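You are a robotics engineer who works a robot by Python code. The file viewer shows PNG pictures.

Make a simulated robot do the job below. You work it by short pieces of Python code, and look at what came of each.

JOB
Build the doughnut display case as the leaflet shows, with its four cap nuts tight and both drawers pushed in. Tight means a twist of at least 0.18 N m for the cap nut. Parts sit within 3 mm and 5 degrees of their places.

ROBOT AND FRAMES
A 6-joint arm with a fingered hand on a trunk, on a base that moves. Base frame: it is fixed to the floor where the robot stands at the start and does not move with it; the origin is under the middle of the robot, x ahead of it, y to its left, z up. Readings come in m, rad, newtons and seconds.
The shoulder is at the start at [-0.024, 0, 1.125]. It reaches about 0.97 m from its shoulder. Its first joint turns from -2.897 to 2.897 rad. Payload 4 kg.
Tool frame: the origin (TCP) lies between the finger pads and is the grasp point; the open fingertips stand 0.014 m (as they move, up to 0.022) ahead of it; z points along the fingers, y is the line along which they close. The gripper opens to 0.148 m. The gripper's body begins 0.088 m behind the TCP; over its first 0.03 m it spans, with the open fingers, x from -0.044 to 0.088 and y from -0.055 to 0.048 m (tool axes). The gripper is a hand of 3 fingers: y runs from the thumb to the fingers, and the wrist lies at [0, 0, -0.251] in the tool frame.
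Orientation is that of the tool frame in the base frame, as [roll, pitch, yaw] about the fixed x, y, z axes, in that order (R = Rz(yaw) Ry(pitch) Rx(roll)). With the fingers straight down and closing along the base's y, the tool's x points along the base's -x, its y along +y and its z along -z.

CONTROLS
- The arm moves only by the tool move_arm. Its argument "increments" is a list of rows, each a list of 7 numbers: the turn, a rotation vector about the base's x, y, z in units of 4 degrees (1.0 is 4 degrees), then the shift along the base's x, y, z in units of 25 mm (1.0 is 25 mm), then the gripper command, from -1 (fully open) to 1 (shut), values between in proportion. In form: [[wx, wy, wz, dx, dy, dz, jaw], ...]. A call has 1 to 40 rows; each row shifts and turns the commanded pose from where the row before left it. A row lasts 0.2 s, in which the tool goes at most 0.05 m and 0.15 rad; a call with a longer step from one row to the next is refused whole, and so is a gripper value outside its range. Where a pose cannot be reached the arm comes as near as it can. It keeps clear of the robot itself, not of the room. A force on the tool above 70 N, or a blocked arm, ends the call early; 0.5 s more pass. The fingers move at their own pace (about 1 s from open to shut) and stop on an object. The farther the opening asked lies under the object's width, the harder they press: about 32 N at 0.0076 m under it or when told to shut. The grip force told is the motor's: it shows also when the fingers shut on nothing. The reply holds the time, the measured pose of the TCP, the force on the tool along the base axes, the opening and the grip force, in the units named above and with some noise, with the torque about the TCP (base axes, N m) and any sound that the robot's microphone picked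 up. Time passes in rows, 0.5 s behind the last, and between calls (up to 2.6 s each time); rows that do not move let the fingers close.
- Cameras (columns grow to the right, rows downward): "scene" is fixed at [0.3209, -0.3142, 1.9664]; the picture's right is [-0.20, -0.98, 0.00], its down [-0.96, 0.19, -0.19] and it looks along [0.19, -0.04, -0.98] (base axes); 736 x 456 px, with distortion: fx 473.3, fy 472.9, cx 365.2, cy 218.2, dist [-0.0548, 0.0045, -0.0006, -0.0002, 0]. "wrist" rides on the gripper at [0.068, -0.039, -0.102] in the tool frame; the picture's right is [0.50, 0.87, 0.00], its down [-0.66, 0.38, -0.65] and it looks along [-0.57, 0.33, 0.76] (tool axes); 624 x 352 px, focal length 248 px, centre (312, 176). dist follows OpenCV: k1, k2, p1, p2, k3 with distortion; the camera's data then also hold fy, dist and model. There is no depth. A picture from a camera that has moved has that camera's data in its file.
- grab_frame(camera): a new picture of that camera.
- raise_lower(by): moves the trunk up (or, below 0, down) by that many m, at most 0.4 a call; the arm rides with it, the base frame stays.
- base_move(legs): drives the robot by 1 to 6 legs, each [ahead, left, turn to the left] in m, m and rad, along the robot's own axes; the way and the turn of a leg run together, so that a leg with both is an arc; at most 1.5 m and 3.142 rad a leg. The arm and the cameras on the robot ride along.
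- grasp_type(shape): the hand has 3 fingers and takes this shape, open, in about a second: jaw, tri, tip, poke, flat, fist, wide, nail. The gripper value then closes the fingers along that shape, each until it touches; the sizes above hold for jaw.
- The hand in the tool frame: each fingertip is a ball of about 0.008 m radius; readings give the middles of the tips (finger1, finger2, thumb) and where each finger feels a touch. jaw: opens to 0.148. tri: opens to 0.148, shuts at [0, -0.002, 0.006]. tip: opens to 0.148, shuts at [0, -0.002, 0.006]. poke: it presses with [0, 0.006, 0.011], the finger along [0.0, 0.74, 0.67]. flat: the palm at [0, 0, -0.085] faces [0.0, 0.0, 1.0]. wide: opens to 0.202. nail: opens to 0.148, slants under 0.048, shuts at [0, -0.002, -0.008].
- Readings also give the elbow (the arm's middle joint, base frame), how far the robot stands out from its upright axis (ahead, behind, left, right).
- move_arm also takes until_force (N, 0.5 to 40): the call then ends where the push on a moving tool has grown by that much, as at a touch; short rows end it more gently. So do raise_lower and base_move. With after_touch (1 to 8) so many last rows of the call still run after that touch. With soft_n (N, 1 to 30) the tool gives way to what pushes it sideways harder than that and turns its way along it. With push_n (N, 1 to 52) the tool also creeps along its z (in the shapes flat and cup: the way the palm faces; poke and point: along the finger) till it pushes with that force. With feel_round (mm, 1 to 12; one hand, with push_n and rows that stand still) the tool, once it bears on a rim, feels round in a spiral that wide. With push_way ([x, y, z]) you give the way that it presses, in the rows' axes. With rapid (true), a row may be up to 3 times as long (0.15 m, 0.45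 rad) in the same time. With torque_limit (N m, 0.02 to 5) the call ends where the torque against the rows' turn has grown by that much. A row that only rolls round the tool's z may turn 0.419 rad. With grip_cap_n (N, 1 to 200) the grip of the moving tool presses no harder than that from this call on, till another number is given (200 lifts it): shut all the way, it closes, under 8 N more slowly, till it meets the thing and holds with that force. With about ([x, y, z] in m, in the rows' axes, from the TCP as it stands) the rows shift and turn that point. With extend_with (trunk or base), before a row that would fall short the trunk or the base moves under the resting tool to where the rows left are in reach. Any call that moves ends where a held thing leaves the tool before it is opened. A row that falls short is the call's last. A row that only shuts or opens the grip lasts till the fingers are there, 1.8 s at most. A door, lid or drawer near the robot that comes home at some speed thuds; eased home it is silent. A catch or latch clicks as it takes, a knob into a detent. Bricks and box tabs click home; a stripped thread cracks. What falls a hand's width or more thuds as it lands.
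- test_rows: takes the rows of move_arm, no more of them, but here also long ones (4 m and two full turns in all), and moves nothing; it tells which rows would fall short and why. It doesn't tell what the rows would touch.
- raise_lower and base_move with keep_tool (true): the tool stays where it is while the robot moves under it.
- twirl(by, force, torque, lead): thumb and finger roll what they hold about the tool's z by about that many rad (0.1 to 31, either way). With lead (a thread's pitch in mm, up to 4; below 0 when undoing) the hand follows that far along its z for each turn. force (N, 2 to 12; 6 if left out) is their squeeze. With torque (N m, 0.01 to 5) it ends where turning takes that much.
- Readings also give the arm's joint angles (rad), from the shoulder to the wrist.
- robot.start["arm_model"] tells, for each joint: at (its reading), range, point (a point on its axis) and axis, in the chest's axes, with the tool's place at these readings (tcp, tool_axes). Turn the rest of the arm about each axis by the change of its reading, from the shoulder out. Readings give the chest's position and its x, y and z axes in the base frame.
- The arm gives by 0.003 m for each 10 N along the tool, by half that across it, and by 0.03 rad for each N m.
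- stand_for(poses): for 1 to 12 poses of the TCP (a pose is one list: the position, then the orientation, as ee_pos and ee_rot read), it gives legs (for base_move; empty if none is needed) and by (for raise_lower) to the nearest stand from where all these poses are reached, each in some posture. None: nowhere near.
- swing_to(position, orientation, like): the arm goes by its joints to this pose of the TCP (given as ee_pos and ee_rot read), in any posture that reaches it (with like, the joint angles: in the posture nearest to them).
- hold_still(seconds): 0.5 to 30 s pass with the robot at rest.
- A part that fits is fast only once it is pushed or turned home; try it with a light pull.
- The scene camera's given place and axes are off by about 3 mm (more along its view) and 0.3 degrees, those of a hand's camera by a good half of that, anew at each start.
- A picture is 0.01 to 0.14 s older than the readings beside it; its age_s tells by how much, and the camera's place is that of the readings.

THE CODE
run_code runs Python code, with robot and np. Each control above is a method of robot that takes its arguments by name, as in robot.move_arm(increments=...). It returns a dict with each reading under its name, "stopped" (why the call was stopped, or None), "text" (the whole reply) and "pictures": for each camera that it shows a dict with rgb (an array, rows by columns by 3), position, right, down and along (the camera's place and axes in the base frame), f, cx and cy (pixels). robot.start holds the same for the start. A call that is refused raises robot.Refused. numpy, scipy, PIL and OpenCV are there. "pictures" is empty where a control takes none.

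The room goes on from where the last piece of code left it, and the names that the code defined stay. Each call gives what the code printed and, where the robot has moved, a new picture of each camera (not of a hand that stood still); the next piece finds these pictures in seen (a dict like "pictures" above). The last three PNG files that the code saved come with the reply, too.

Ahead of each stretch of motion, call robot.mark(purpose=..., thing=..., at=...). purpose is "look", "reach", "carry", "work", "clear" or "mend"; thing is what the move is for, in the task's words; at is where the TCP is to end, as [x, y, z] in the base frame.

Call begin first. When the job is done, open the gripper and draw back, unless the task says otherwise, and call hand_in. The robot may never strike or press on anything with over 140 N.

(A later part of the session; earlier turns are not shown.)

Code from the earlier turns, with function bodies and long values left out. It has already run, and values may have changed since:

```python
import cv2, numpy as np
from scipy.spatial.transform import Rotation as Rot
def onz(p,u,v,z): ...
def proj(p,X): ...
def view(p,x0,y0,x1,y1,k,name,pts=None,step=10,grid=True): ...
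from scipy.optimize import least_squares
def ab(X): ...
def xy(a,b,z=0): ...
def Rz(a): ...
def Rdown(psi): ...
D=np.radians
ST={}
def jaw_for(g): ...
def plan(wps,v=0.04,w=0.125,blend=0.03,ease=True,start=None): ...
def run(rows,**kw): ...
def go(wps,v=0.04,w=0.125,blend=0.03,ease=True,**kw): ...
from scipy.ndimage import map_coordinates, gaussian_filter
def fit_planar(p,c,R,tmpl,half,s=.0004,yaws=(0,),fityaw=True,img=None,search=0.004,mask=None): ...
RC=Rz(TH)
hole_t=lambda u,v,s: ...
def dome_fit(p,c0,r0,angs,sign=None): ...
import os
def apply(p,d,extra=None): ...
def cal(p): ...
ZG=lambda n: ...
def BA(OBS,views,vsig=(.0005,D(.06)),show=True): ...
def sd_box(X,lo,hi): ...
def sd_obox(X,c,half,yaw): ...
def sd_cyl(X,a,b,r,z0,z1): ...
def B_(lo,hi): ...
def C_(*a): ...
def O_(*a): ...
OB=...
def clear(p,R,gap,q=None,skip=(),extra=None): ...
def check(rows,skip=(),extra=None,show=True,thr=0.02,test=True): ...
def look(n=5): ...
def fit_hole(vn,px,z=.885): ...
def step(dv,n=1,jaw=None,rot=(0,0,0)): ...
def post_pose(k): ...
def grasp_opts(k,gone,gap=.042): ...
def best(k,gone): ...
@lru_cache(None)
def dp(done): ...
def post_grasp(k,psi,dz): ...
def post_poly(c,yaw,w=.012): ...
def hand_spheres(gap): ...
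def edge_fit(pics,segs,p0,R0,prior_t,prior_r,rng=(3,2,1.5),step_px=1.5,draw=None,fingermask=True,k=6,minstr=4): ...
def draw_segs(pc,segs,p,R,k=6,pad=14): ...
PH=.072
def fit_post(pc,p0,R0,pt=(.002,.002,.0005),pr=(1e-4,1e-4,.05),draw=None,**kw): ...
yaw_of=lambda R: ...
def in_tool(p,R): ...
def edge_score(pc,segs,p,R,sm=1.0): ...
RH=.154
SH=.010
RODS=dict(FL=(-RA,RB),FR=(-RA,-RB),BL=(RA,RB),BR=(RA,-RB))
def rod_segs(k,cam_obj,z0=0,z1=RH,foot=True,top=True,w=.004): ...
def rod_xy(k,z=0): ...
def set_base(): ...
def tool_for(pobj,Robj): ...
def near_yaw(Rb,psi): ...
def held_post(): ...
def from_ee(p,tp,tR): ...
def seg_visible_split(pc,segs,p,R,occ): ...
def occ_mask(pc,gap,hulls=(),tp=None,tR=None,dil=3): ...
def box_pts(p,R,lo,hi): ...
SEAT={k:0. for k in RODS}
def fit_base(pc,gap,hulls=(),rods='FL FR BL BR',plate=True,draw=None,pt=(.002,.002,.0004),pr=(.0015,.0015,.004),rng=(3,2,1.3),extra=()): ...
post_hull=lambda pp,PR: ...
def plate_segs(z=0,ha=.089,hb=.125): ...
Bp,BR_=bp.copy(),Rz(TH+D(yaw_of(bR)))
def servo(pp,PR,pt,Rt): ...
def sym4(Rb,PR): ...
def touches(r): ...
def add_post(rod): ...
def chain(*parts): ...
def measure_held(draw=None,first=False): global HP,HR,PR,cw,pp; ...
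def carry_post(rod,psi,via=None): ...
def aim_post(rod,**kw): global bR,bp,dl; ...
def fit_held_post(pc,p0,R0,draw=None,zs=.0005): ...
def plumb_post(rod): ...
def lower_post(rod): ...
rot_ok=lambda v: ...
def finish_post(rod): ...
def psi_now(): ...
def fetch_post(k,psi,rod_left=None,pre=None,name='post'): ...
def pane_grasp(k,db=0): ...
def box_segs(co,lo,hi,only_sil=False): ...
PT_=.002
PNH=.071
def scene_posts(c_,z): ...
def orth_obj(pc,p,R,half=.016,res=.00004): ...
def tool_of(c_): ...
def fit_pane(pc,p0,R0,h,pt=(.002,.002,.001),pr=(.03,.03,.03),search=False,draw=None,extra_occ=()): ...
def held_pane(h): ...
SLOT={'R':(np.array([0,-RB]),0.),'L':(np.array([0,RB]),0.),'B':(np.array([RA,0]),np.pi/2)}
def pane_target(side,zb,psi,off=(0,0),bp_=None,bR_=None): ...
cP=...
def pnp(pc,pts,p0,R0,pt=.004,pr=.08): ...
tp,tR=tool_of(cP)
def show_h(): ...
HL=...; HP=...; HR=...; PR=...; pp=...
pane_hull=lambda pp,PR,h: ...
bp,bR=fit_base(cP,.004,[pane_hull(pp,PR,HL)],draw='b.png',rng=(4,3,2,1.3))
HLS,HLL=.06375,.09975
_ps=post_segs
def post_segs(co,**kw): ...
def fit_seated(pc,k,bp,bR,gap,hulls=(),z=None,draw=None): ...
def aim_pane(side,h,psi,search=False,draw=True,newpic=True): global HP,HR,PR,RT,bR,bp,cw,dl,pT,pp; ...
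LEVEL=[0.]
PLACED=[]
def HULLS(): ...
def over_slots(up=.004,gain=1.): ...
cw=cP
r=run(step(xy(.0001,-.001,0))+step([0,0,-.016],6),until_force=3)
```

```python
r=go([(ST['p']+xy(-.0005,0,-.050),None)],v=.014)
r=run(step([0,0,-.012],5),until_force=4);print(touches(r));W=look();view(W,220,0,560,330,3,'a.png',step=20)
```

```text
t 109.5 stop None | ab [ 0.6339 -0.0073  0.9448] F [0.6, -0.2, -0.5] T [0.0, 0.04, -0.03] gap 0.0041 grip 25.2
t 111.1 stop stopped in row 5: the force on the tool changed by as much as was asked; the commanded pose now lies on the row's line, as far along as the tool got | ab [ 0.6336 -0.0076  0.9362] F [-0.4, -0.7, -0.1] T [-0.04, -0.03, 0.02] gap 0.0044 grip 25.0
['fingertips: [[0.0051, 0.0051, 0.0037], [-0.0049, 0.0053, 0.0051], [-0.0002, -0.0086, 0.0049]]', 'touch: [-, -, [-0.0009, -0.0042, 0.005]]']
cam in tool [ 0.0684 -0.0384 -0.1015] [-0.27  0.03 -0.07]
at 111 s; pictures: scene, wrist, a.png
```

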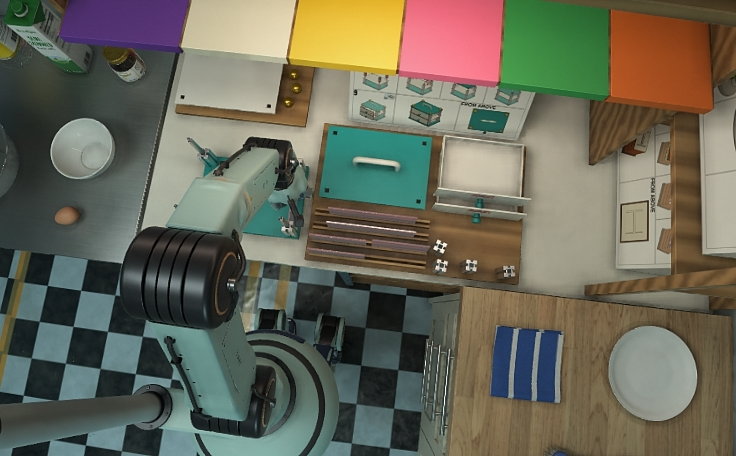

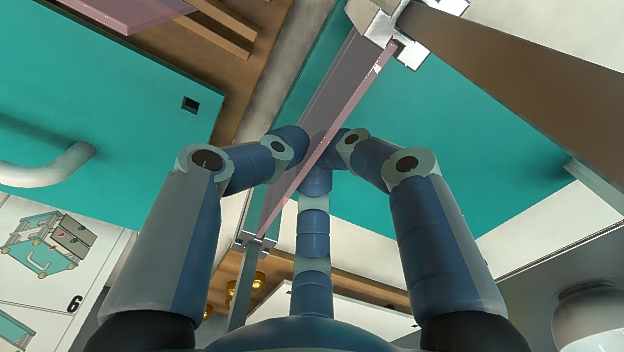

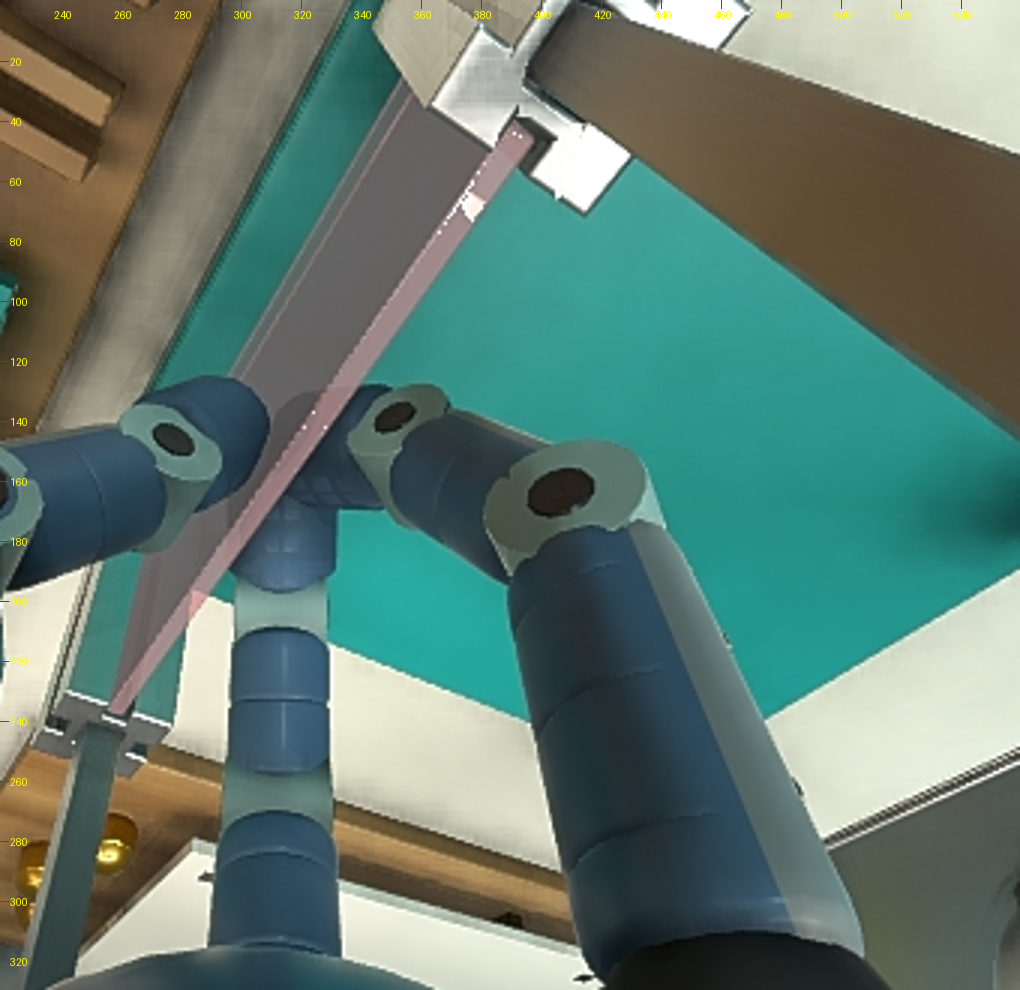

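```python
PT_=.0017
def add_pane(side):
    c,y=SLOT[side];h=HLL if side=='B' else HLS;P=Bp+BR_@np.array([*c,LEVEL[0]+PNH]);R=BR_@Rz(y)
    PLACED.append(pane_hull(P,R,h));A=ab(P);OB['set%s%d'%(side,LEVEL[0]>0)]=O_((A[0],A[1],A[2]-PNH/2),(h,.002,PNH/2),D(yaw_of(R)))
def release_pane(side):
    robot.mark(purpose='clear',thing='pane',at=list(ST['p']+[0,0,.06]))
    r=run(step([0,0,0],1,jaw=jaw_for(.025)));add_pane(side)
def fetch_pane(k,pre,db=0):
    global HP,HR
    pg,Rg=pane_grasp(k,db);pg=pg+xy(-.0005,.001)
    rows=plan(pre+[(pg+[0,0,.06],Rg,jaw_for(.025)),(pg+[0,0,.02],Rg)],blend=.03,w=.14)
    st=plan.poses[-1];ps=list(plan.poses);rows2=plan([(pg,Rg)],v=.012,start=st);plan.poses=ps+plan.poses
    rows=rows+[r_[:6]+[jaw_for(.025)] for r_ in rows2]
    if not check(rows): return None
    robot.mark(purpose='reach',thing='pane',at=list(pg))
    r=run(rows+step([0,0,0],2,jaw=1.0),grip_cap_n=25);print(touches(r));OB.pop('pane'+k)
    HP=np.array([-db,-.003,-.0055]);HR=np.diag([1.,-1,-1]);return r
release_pane('R');p0=ST['p']
r=fetch_pane('s4',[(p0+[0,0,.075],None),(xy(.62,-.10,1.02),Rdown(D(-25)))])
if r and r['finger_gap']>.002:
    ph,Rh=tool_for(*pane_target('L',PH+.012,0,(0,-.022)));p0=ST['p']
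    rows=plan([(p0+[0,0,.10],None),(xy(.60,-.09,1.128),Rdown(D(-40))),(xy(.633,.08,1.128),Rdown(D(0))),(ph+[0,0,.04]+xy(0,-.01),Rh),(ph,Rh)],v=.037,blend=.04)
    if check(rows,extra=held_pane(HLS)):
        robot.mark(purpose='carry',thing='short pane',at=list(tool_for(*pane_target('L',0,0))[0]));r=run(rows);print(touches(r));aim_pane('L',HLS,0,search=True)
```

```text
t 112.6 stop None | ab [ 0.6336 -0.0076  0.9362] F [-0.1, -0.3, 0.1] T [0.0, 0.02, 0.0] gap 0.0254 grip 0.0
rows 19 ik 0.0 q [ 0.71  0.33  0.    2.11  0.15  0.6  -0.82] step 0.1 | every row is in reach | near: {'rodFR': (15, 'f1', 3), 'rodBR': (14, 'f2', 2), 'paneL1': (3, 'f1', 18), 'panes4': (3, 'f1', 17), 'setR0': (1, 'f2', 0)}
t 118.2 stop None | ab [ 0.5534 -0.2625  0.9339] F [-0.6, 0.0, 0.4] T [0.0, 0.02, -0.02] gap 0.0026 grip 25.1
['fingertips: [[0.005, 0.0037, 0.0053], [-0.0069, 0.004, 0.0048], [0.0002, -0.0101, 0.006]]', 'touch: [[0.0028, 0.0012, 0.0053], -, [-0.0002, -0.0047, 0.0062]]']
rows 21 ik 0.0 q [-0.44  0.21  0.    1.95 -0.07  0.87 -1.08] step 0.1 | every row is in reach | near: {'counter': (17, 'held', 0), 'rodFL': (16, 'held', 20), 'rodBL': (16, 'held', 20), 'postB': (6, 'held', 0), 'paneL1': (12, 'f1', 0), 'panes3': (12, 'held', 2), 'setBL': (15, 'held', 20), 'setFL': (15, 'held', 20)}
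t 122.9 stop None | ab [0.6319 0.1879 1.0197] F [0.2, -0.1, -0.3] T [0.0, -0.02, 0.0] gap 0.0037 grip 25.8
['fingertips: [[0.005, 0.0037, 0.0053], [-0.0047, 0.0037, 0.0047], [-0.0007, -0.0087, 0.0055]]', 'touch: [-, -, [-0.0003, -0.0051, 0.0047]]']
cam in tool [ 0.0685 -0.0391 -0.1027] [-0.13 -0.17 -0.06]
in hand [ 1.22 -4.26 -7.65] [-1.04  0.72 -0.08] (318, 0.3100066122354348)
base [0.6342 0.0991 0.8725] 0.39 [-0.0016  0.0003] (198, 0.1250258294199209) 
 to go near end [  3.07  21.74 -13.79] far end [  3.09  22.2  -12.01] turn [-1.18 -0.81  0.21]
at 123 s; pictures: scene, wrist, a.png, b.png
```

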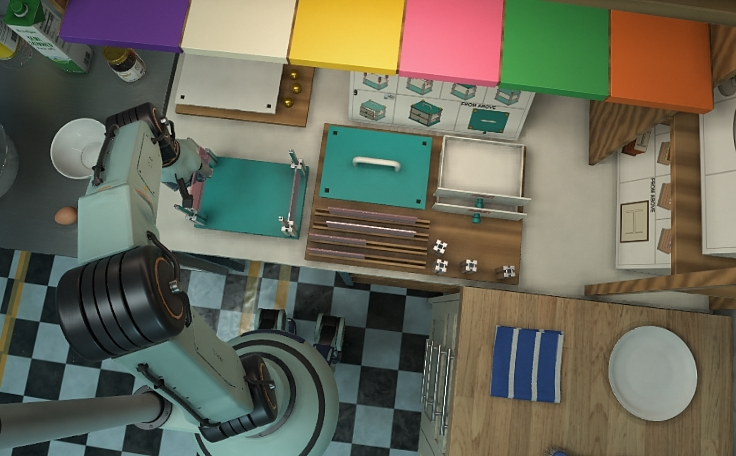

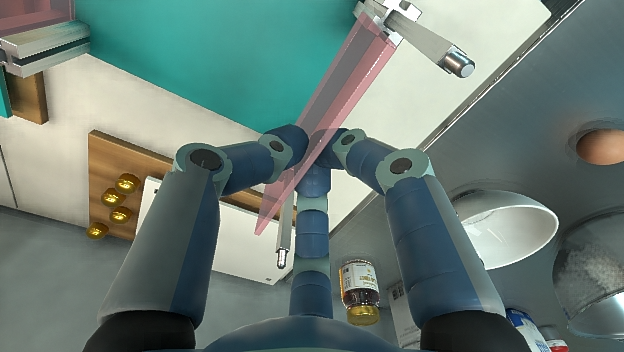

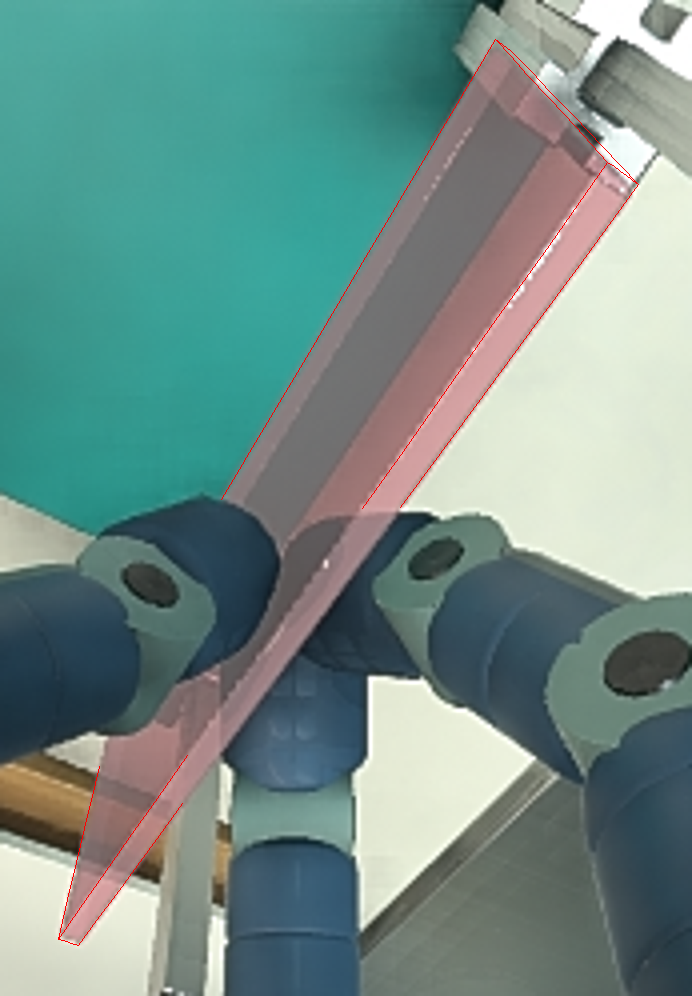

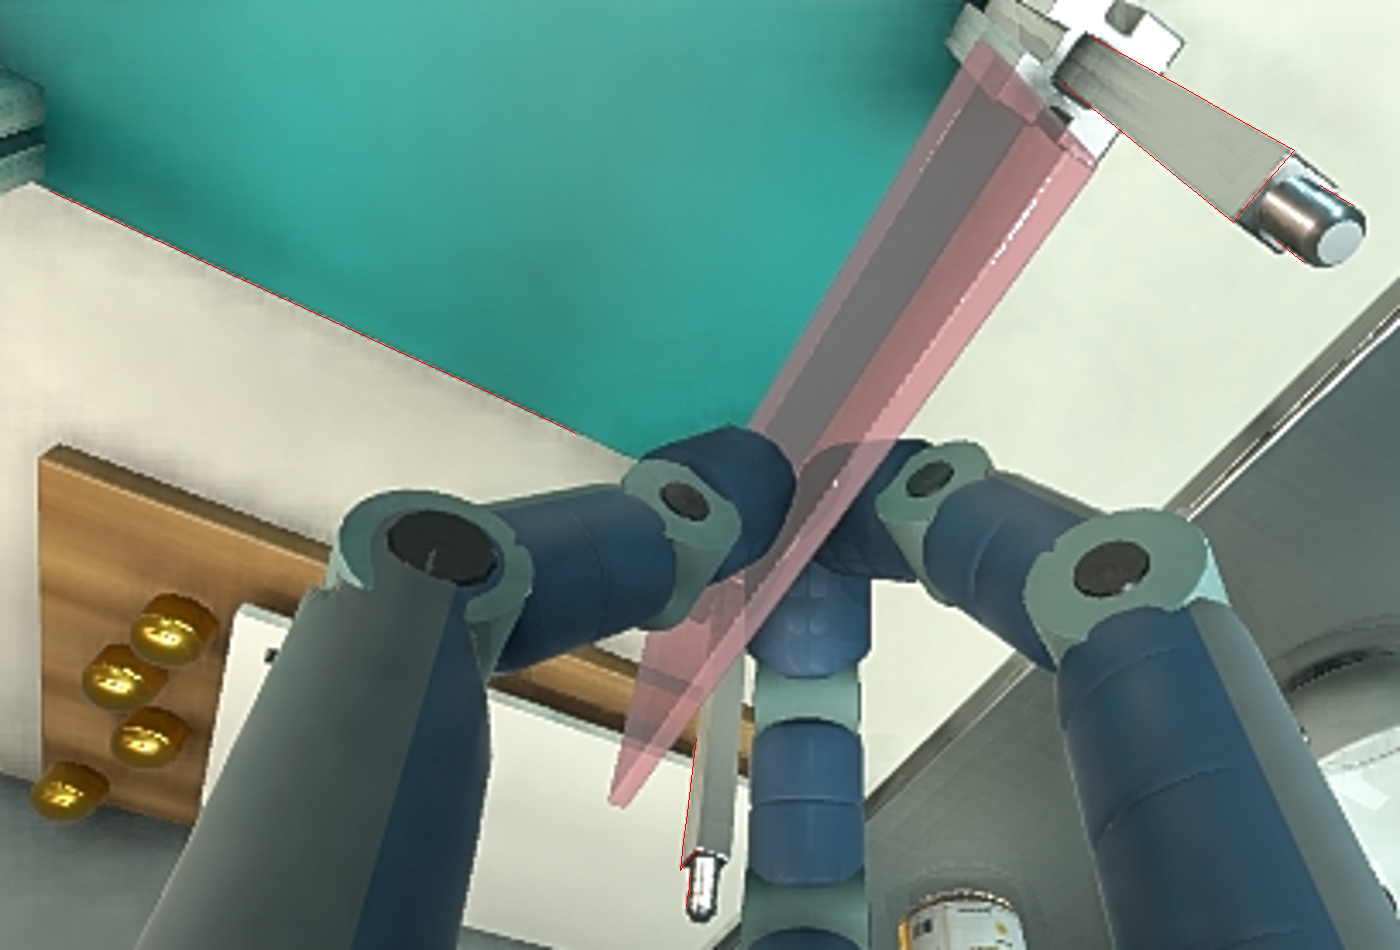

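```python
PT_=.0019;HLS=.0636
aim_pane('L',HLS,0,newpic=False,draw=False);over_slots();aim_pane('L',HLS,0);view(cw,335,0,415,60,12,'c.png')
```

```text
in hand [ 1.53 -3.98 -6.94] [-1.08  0.31  0.02] (324, 0.08716481030665627)
base [0.6342 0.0991 0.8725] 0.39 [-0.0016  0.0003] (198, 0.1250258294199209) 
 to go near end [  2.85  21.28 -12.62] far end [  2.88  21.99 -11.75] turn [-1.22 -0.39  0.32]
t 123.8 stop None | ab [0.6346 0.2109 1.0114] F [-0.6, 0.3, -0.3] T [0.0, -0.02, -0.02] gap 0.0037 grip 25.0
cam in tool [ 0.068  -0.0398 -0.1026] [-0.4  -0.04  0.03]
in hand [ 0.87 -3.92 -6.7 ] [-1.08  0.7  -0.1 ] (309, 0.07034320176627909)
base [0.6322 0.0988 0.8722] 0.62 [ 0.0003 -0.0006] (72, 0.318123552078162) 
 to go near end [-3.7  -0.59 -4.34] far end [-3.66 -0.58 -4.06] turn [-0.13 -0.12 -0.  ]
at 124 s; pictures: scene, wrist, a.png, b.png, c.png
```

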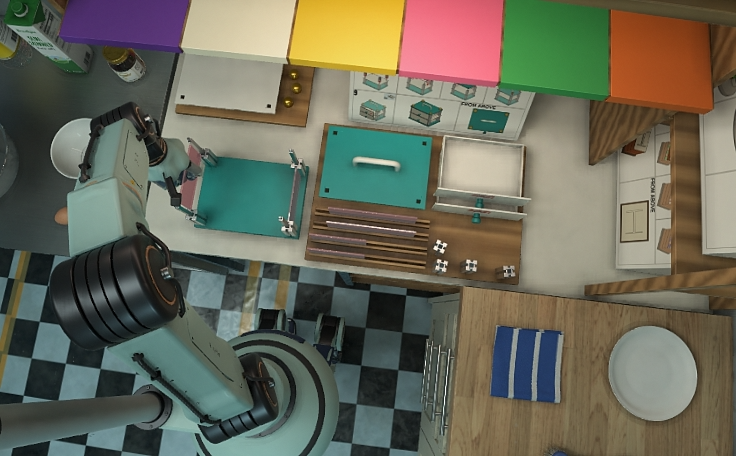

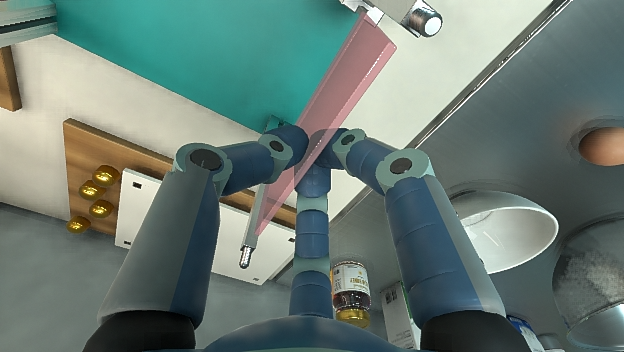

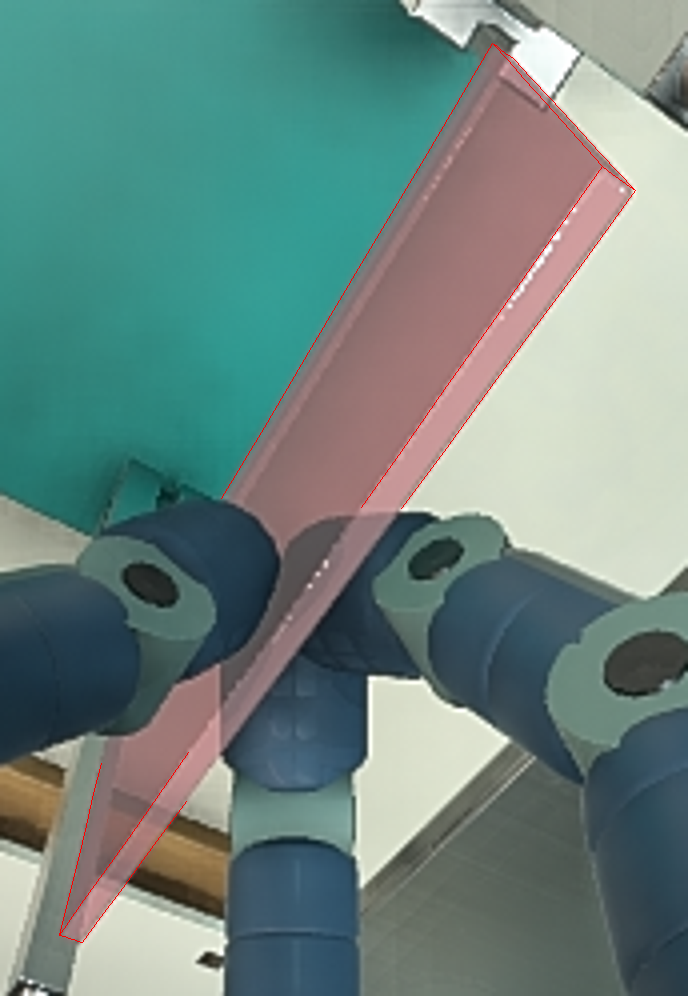

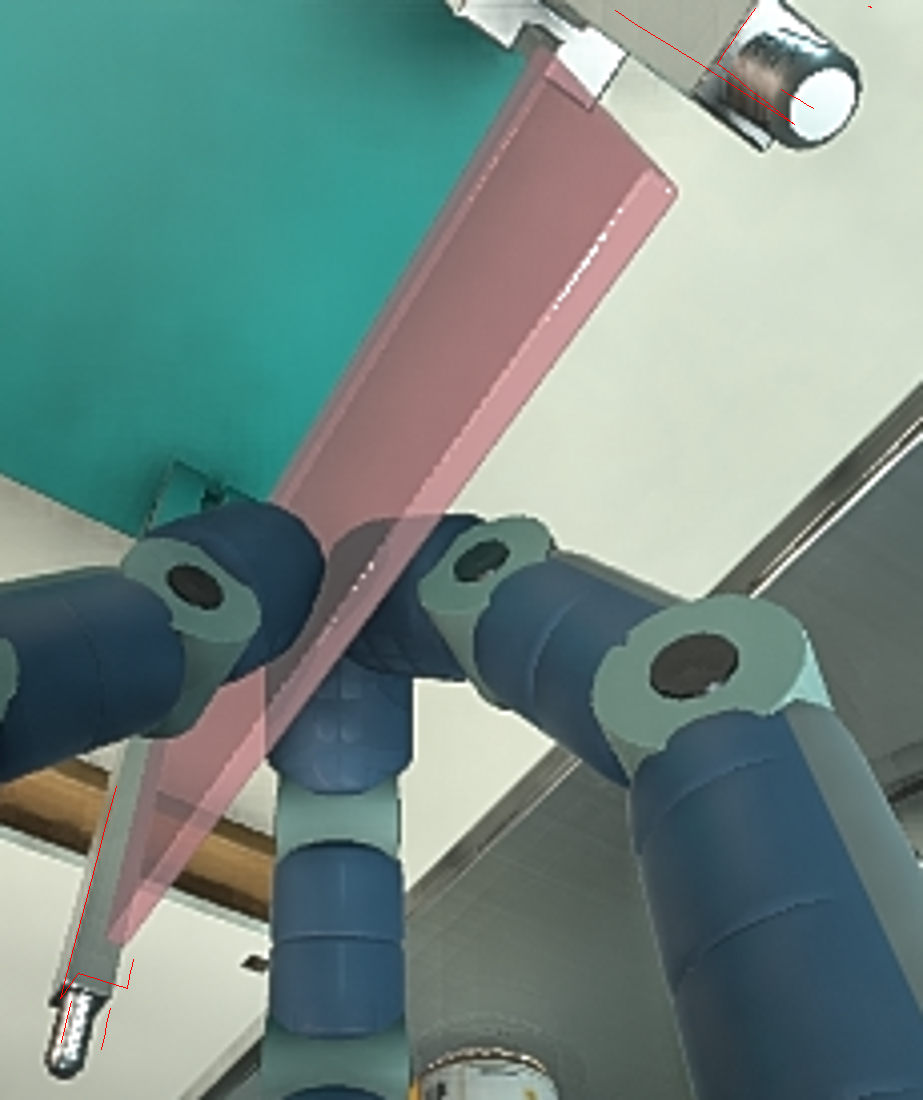

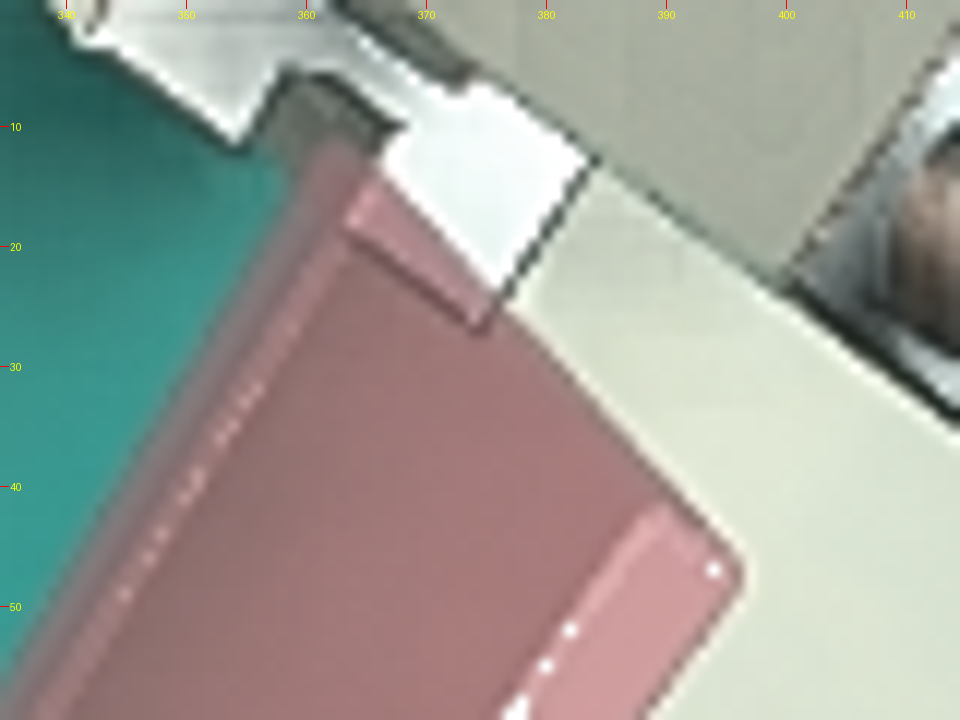

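```python
def occ_mask(pc,gap,hulls=(),tp=None,tR=None,dil=3):
    H,W=pc['rgb'].shape[:2];m=np.zeros((H,W),np.uint8)
    if 'dist' not in pc and gap is not None:
        S,N=hand_spheres(gap);tp,tR=tool_of(pc);prev=None
        for s_,n in zip(S,N):
            if n not in('f1','f2','th'): continue
            X=tp+tR@s_[:3];dep=(X-pc['position'])@pc['along']
            if dep<.02: prev=None;continue
            u=tuple(int(x) for x in proj(pc,X));rr=int(pc['f']*(s_[3]+.002)/dep*1.1);cv2.circle(m,u,rr,1,-1)
            if prev and prev[2]==n: cv2.line(m,u,prev[0],1,2*min(rr,prev[1]))
            prev=(u,rr,n)
        m[305:,60:560]=1
    for X in hulls:
        X=np.array(X);dep=(X-pc['position'])@pc['along']-.02
        P=[x for x,d in zip(X,dep) if d>0]+[X[i]+(X[j]-X[i])*dep[i]/(dep[i]-dep[j]) for i in range(len(X)) for j in range(len(X)) if dep[i]>0>dep[j]]
        if len(P)>=3: cv2.fillConvexPoly(m,cv2.convexHull(proj(pc,np.array(P)).astype(np.int32)),1)
    return cv2.dilate(m,np.ones((2*dil+1,2*dil+1),np.uint8))
def coarse(pc,segs,p,R,w=.0035,wz=.002,st=.001,sm=1.0):
    g=np.arange(-w,w+1e-5,st);gz=np.arange(-wz,wz+1e-5,st)
    b_=max((edge_score(pc,segs,p+[x,y,z],R,sm)-2e2*(x*x+y*y+2*z*z),x,y,z) for x in g for y in g for z in gz);return p+b_[1:]
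def fit_base(pc,gap,hulls=(),rods='FL FR BL BR',plate=True,draw=None,pt=(.002,.002,.001),pr=(.002,.002,.004),rng=(2.5,2,1.3),extra=(),zplate=0.):
    co=BR_.T@(pc['position']-Bp);occ=occ_mask(pc,gap,hulls);segs=list(extra)
    for k in rods.split(): segs+=rod_segs(k,co,z0=SEAT[k],foot=SEAT[k]==0)
    segs=seg_visible_split(pc,segs,Bp,BR_,occ)
    if plate:
        occ2=occ_mask(pc,gap,list(hulls)+[box_pts(rod_xy(k),BR_,(-.004,-.004,zplate),(.004,.004,RH+SH)) for k in RODS]+[box_pts(rod_xy(k),BR_,(-.012,-.012,zplate),(.012,.012,SEAT[k])) for k in RODS if SEAT[k]>zplate+.01])
        ps=[s_ for s_ in plate_segs(zplate) if (co-s_[0])@np.cross(s_[1]-s_[0],[0,0,1])<0]
        segs+=seg_visible_split(pc,ps,Bp,BR_,occ2)
    p0=coarse(pc,segs,Bp,BR_)
    return edge_fit([pc],segs,p0,BR_,pt,pr,rng=rng[-3:],draw=draw,fingermask=False)
aim_pane('L',HLS,0,newpic=False);fit_seated(cw,'FL',bp,bR,.004,[pane_hull(pp,PR,HLS)])
zt=bp[2]+PH
print('slot corners',[((onz(cw,*q,zt)-bp)@bR*1e3).round(1) for q in[(354,12),(358,5.3),(368,10),(363,18.5)]],'pane corner',((pp+PR@[HLS,PT_,-PNH]-bp)@bR*1e3).round(1))
```

```text
in hand [ 0.86 -3.92 -6.71] [-1.09  0.72 -0.1 ] (309, 0.0727798281104256)
base [0.6348 0.1    0.873 ] 0.38 [-0.0023 -0.0031] (160, 0.11337088208333468) 
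 to go near end [-0.82  0.68 -3.43] far end [-0.76  0.15 -2.79] turn [ 0.01 -0.28 -0.24]
FL post off [-0.15 -0.74 -0.01] yaw 0.1 (14, 0.04193705607396712)
slot corners [array([-59.8, 102.8,  71.8]), array([-63.5, 102.8,  71.8]), array([-64.6, 109.1,  71.8]), array([-59.9, 109.2,  71.8])] pane corner [-62.8 105.4  75.4]
at 124 s; pictures: a.png, b.png
```

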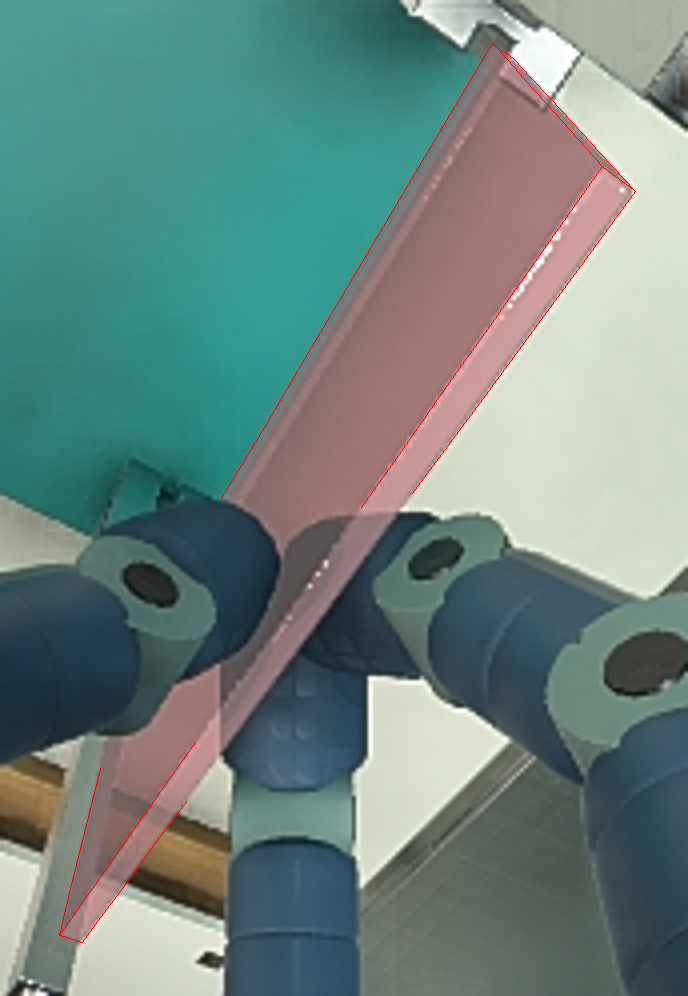

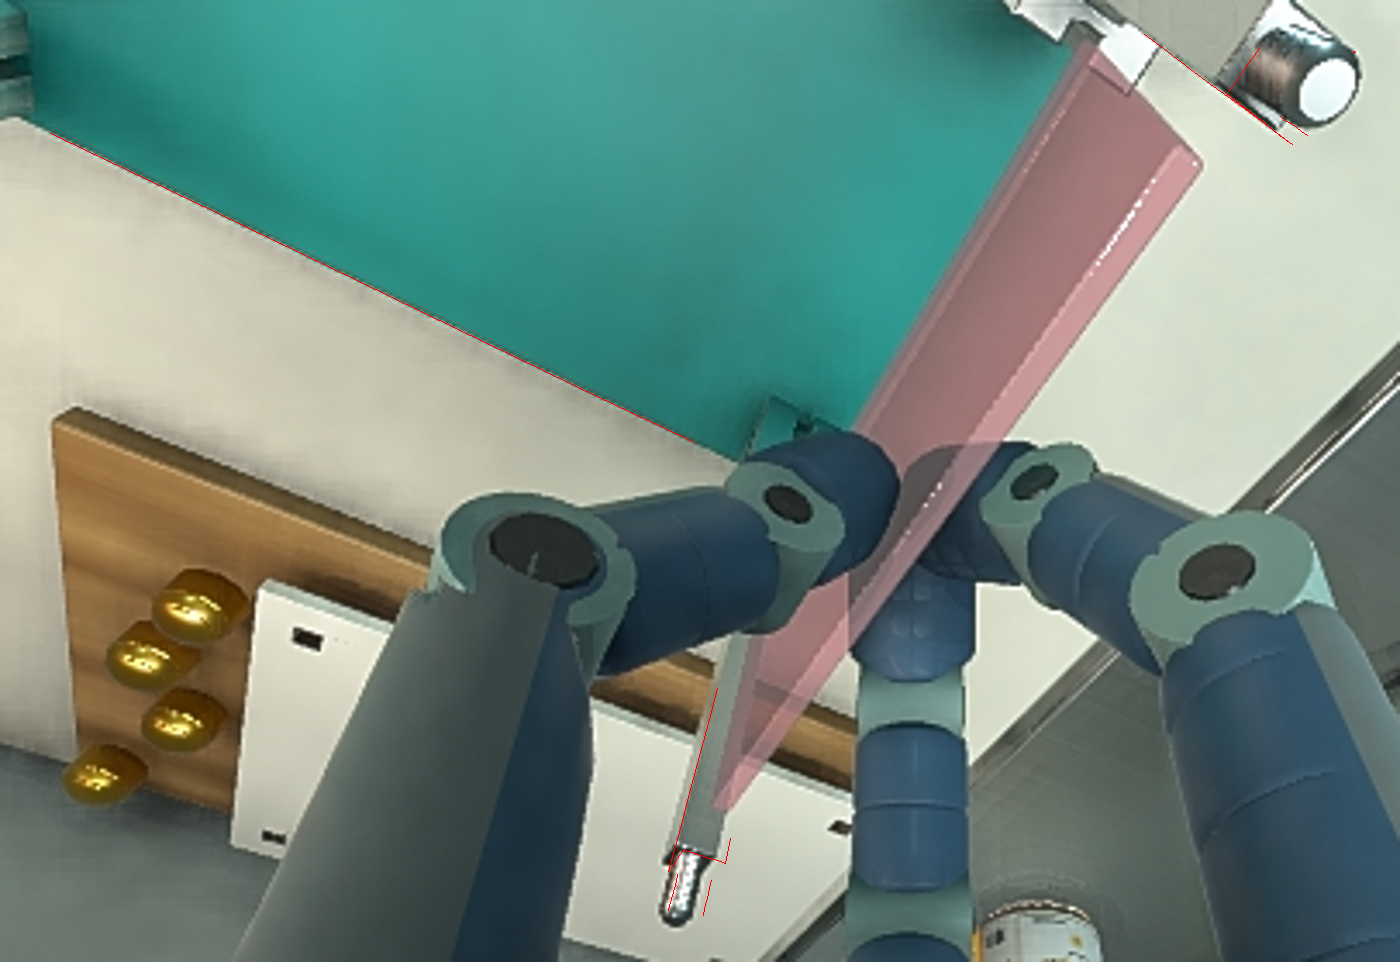

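```python
def rod_segs(k,cam_obj,z0=0,z1=RH,foot=True,top=True,w=.004):
    c=np.array([*RODS[k],0.]);v=cam_obj-c;S=[];cn={}
    for m in range(4):
        Q=Rz(m*np.pi/2);f=lambda *a:c+Q@np.array(a,float)
        if (Q.T@v)[0]>w:
            for i in(m,(m+1)%4): cn[i]=cn.get(i,0)+1
            if foot: S.append((f(w,-w,z0),f(w,w,z0)))
            if top and z1>z0: S.append((f(w,-w,RH),f(w,w,RH)))
    for m,n in cn.items():
        Q=Rz(m*np.pi/2)
        if z1>z0+.004: S.append((c+Q@[w,-w,z0+.002],c+Q@[w,-w,z1]))
    if top:
        d=v[:2]/np.linalg.norm(v[:2]);n=np.array([-d[1],d[0],0])*.003
        for sg in(1,-1): S.append((c+sg*n+[0,0,RH+.001],c+sg*n+[0,0,RH+SH-.001]))
    return S
_es=edge_score
def edge_score2(pc,segs,p,R,sm=1.0):
    if ('gm',sm) not in pc: _es(pc,segs,p,R,sm)
    gx,gy=pc[('gm',sm)];S=np.array(segs,float);t=np.linspace(.1,.9,9)
    X=S[:,0,None]+(S[:,1]-S[:,0])[:,None]*t[None,:,None];U=proj(pc,p+X.reshape(-1,3)@R.T).reshape(len(S),-1,2)
    d=U[:,-1]-U[:,0];L=np.linalg.norm(d,axis=1)+1e-9;n=np.stack([-d[:,1],d[:,0]],1)/L[:,None];c=[U[...,1].ravel(),U[...,0].ravel()]
    v=np.stack([map_coordinates(gx[...,k],c,order=1).reshape(len(S),-1)*n[:,:1]+map_coordinates(gy[...,k],c,order=1).reshape(len(S),-1)*n[:,1:] for k in range(3)],-1)
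    v=np.minimum(np.linalg.norm(v,axis=-1),.25)**.7;w=np.sqrt(np.minimum(L,40));return float((v.mean(1)*w).sum()/w.sum())
def coarse(pc,segs,p,R,w=.0036,wz=.0024,st=.0006,sm=.8):
    g=np.arange(-w,w+1e-5,st);gz=np.arange(-wz,wz+1e-5,st*2)
    b_=max((edge_score2(pc,segs,p+[x,y,z],R,sm)-2e2*(x*x+y*y+2*z*z),x,y,z) for x in g for y in g for z in gz);return p+b_[1:]
def fit_base(pc,gap,hulls=(),rods='FL FR BL BR',plate=True,draw=None,pt=(.001,.001,.001),pr=(.002,.002,.003),rng=(2,1.5,1.2),extra=(),zplate=0.,posts=True):
    co=BR_.T@(pc['position']-Bp);occ=occ_mask(pc,gap,hulls,dil=2);segs=list(extra)
    for k in rods.split(): segs+=rod_segs(k,co,z0=SEAT[k],foot=SEAT[k]<=zplate+.001)
    segs=seg_visible_split(pc,segs,Bp,BR_,occ)
    rh=[box_pts(rod_xy(k),BR_,(-.004,-.004,SEAT[k]),(.004,.004,RH+SH)) for k in RODS]
    if posts:
        occ3=occ_mask(pc,gap,list(hulls)+rh,dil=1)
        for k in rods.split():
            if SEAT[k]>zplate+.01:
                c=np.array([*RODS[k],SEAT[k]]);segs+=seg_visible_split(pc,[(A+c,B+c) for A,B in post_segs(co-c,hole=False) if A[2]==0 and B[2]==0],Bp,BR_,occ3)
    if plate:
        occ2=occ_mask(pc,gap,list(hulls)+rh+[box_pts(rod_xy(k),BR_,(-.012,-.012,zplate),(.012,.012,SEAT[k])) for k in RODS if SEAT[k]>zplate+.01])
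        ps=[s_ for s_ in plate_segs(zplate) if (co-s_[0])@np.cross(s_[1]-s_[0],[0,0,1])<0]
        segs+=seg_visible_split(pc,ps,Bp,BR_,occ2)
    p0=coarse(pc,segs,Bp,BR_)
    return edge_fit([pc],segs,p0,BR_,pt,pr,rng=(2,1.5,1.2),draw=draw,fingermask=False)
aim_pane('L',HLS,0,newpic=False)
zt=bp[2]+PH
print('slot corners',[((onz(cw,*q,zt)-bp)@bR*1e3).round(1) for q in[(354,12),(358,5.3),(368,10),(363,18.5)]],'pane corner',((pp+PR@[HLS,PT_,-PNH]-bp)@bR*1e3).round(1));os.remove('a.png')
```

```text
in hand [ 0.87 -3.93 -6.72] [-1.09  0.72 -0.1 ] (309, 0.07251524008189848)
base [0.6349 0.098  0.8728] 0.39 [-0.0023 -0.0006] (241, 0.13606571359382114) 
 to go near end [-0.76 -1.17 -3.91] far end [-0.69 -1.69 -3.26] turn [-0.13 -0.29 -0.23]
slot corners [array([-59.9, 104.7,  72.1]), array([-63.6, 104.7,  72.1]), array([-64.7, 111. ,  72.1]), array([-59.9, 111.1,  72.1])] pane corner [-62.8 107.3  75.9]
at 124 s; pictures: b.png
```

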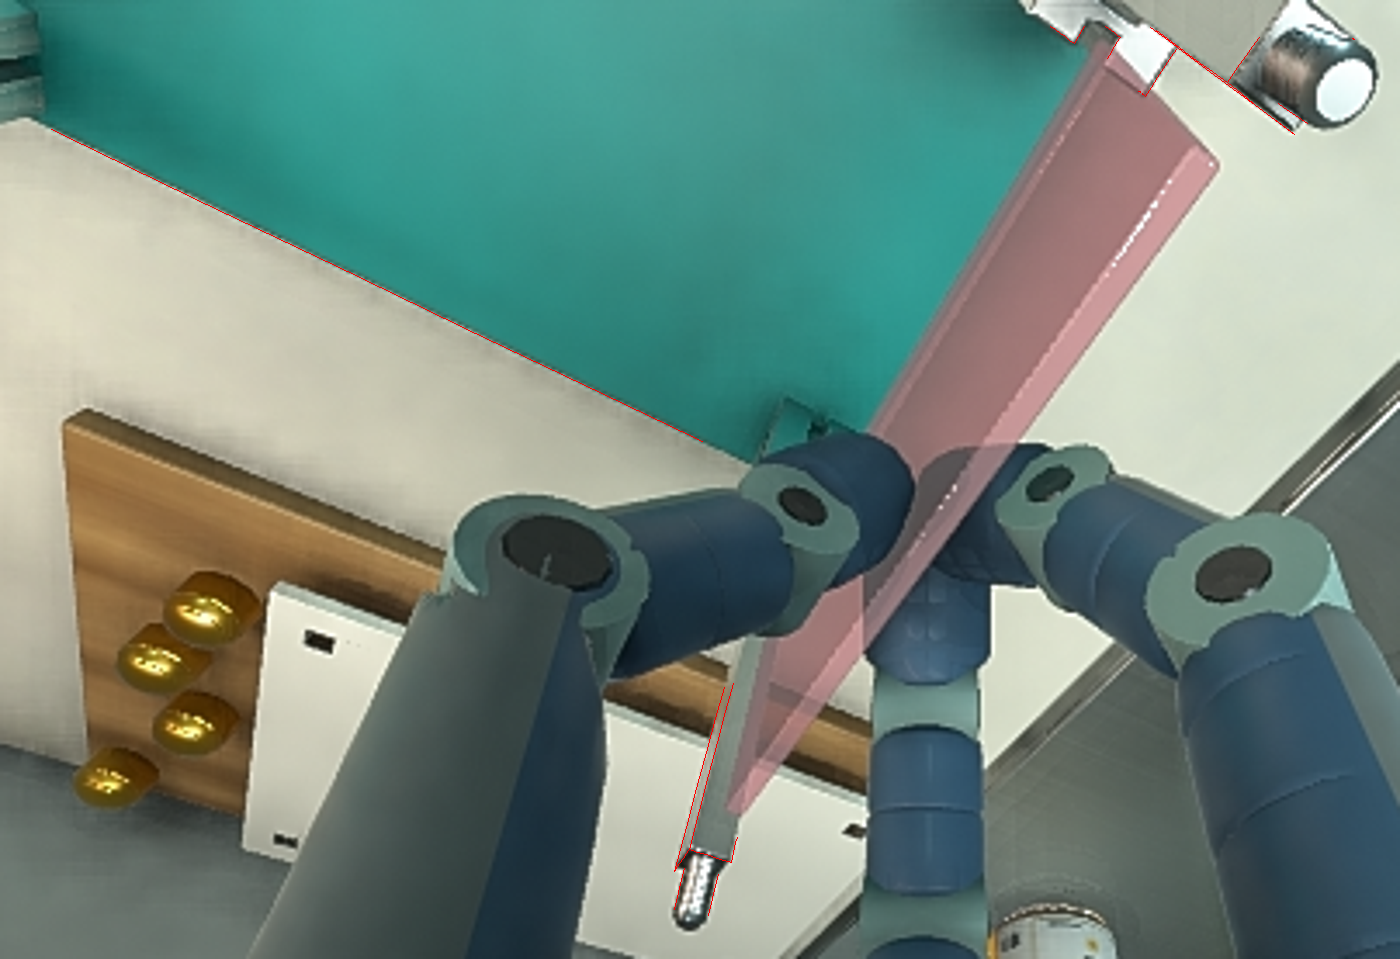

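```python
def lower_pane(side,h,gain=.75):
    rv=Rot.from_matrix(RT@PR.T).as_rotvec()*.6;bot=pp-PR[:,2]*PNH
    d=np.r_[dl[:2]*gain,0]+np.cross(rv,ST['p']-bot)
    r=run(step(d,rot=rv)+step([0,0,dl[2]-.012],6),until_force=3)
    if r['stopped']: return r
    c_=cal(look(3));tp,tR=tool_of(c_);p1,R1=fit_pane(c_,tp+tR@HP,tR@HR,h,pt=.0015)
    ch=np.degrees(Rot.from_matrix((tR.T@R1)@HR.T).as_rotvec());print('turned in hand',ch.round(2),edge_fit.info)
    if np.abs(ch).max()>2 or edge_fit.info[1]>.35: print('check');return r
    r=go([(ST['p']+[0,0,-(PH-.012)+.007],None)],v=.014)
    return run(step([0,0,-.012],5),until_force=4)
r=lower_pane('L',HLS);W=look();view(W,220,0,560,330,3,'a.png',step=20)
```

```text
t 125.7 stop stopped in row 7: the force on the tool changed by as much as was asked; the commanded pose now lies on the row's line, as far along as the tool got | ab [0.6329 0.209  1.0037] F [-0.7, 0.3, -0.7] T [0.0, 0.04, 0.0] gap 0.0037 grip 25.0
cam in tool [ 0.0679 -0.0385 -0.1015] [-0.15  0.18  0.02]
at 126 s; pictures: scene, wrist, a.png
```

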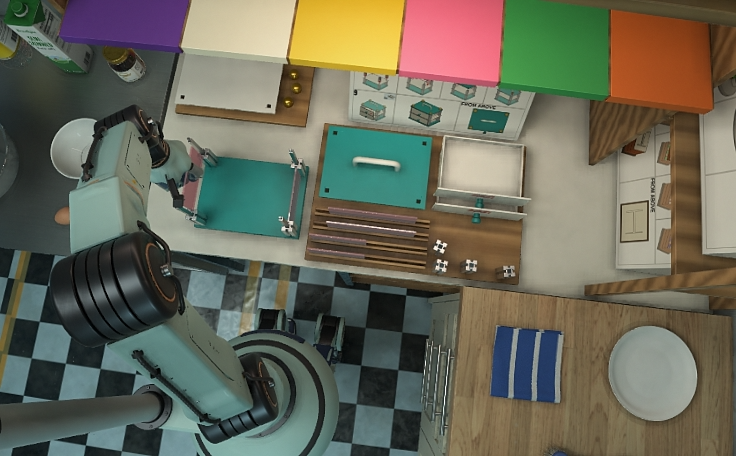

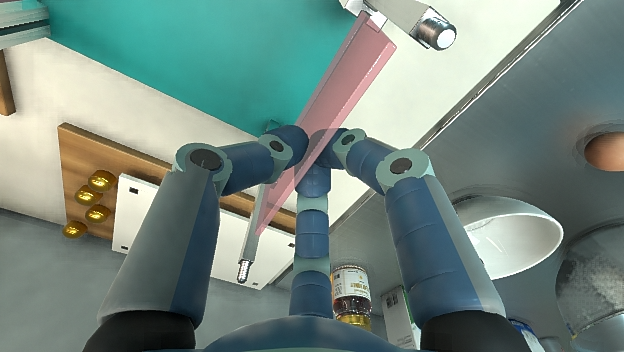

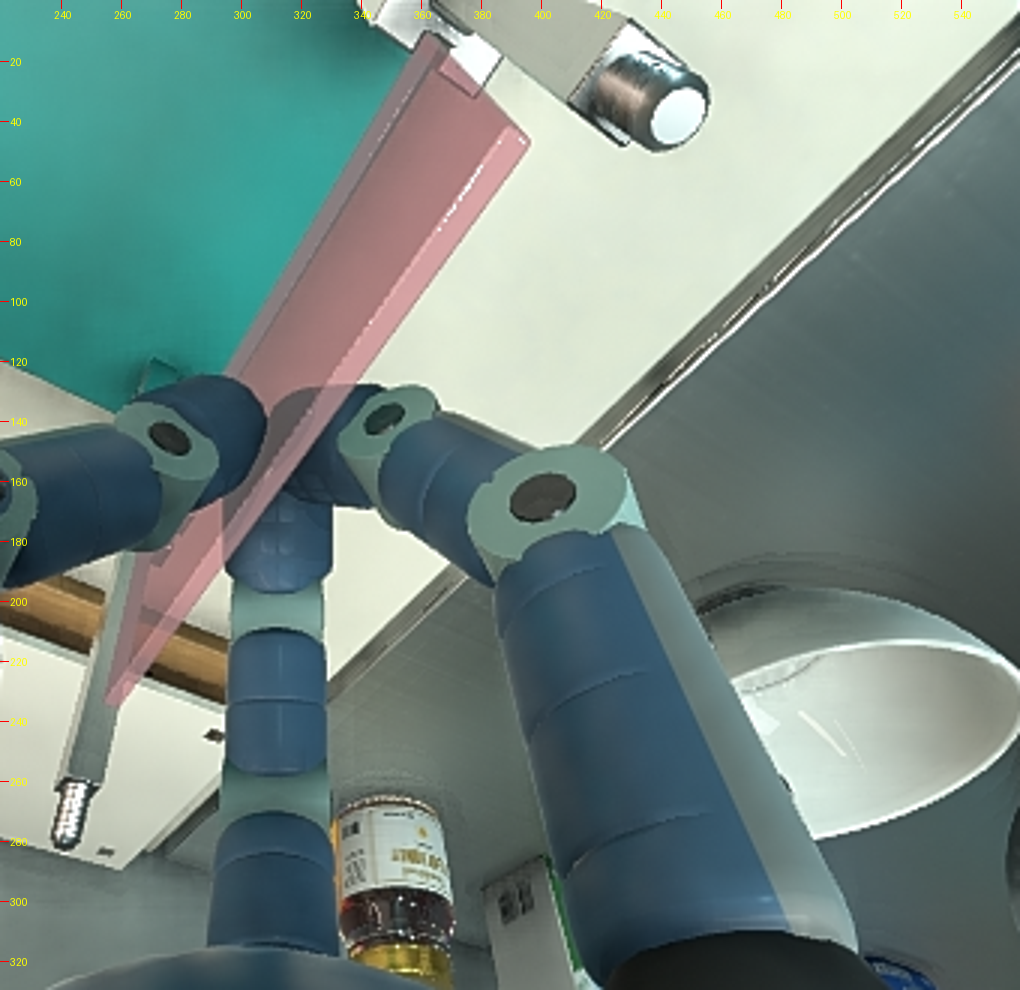

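```python
cw=cal(W);aim_pane('L',HLS,0,newpic=False);view(cw,335,0,415,60,10,'c.png');view(cw,235,150,305,250,8,'b.png')
```

```text
in hand [ 0.93 -3.85 -6.81] [-0.75  0.56 -0.21] (308, 0.0747251160416272)
base [0.6333 0.0987 0.8721] 0.43 [-0.0008 -0.0017] (318, 0.1304349873533792) 
 to go near end [-0.18  0.34  4.87] far end [-0.1  -0.51  5.13] turn [ 0.21 -0.11 -0.38]
at 126 s; pictures: a.png, c.png, b.png
```

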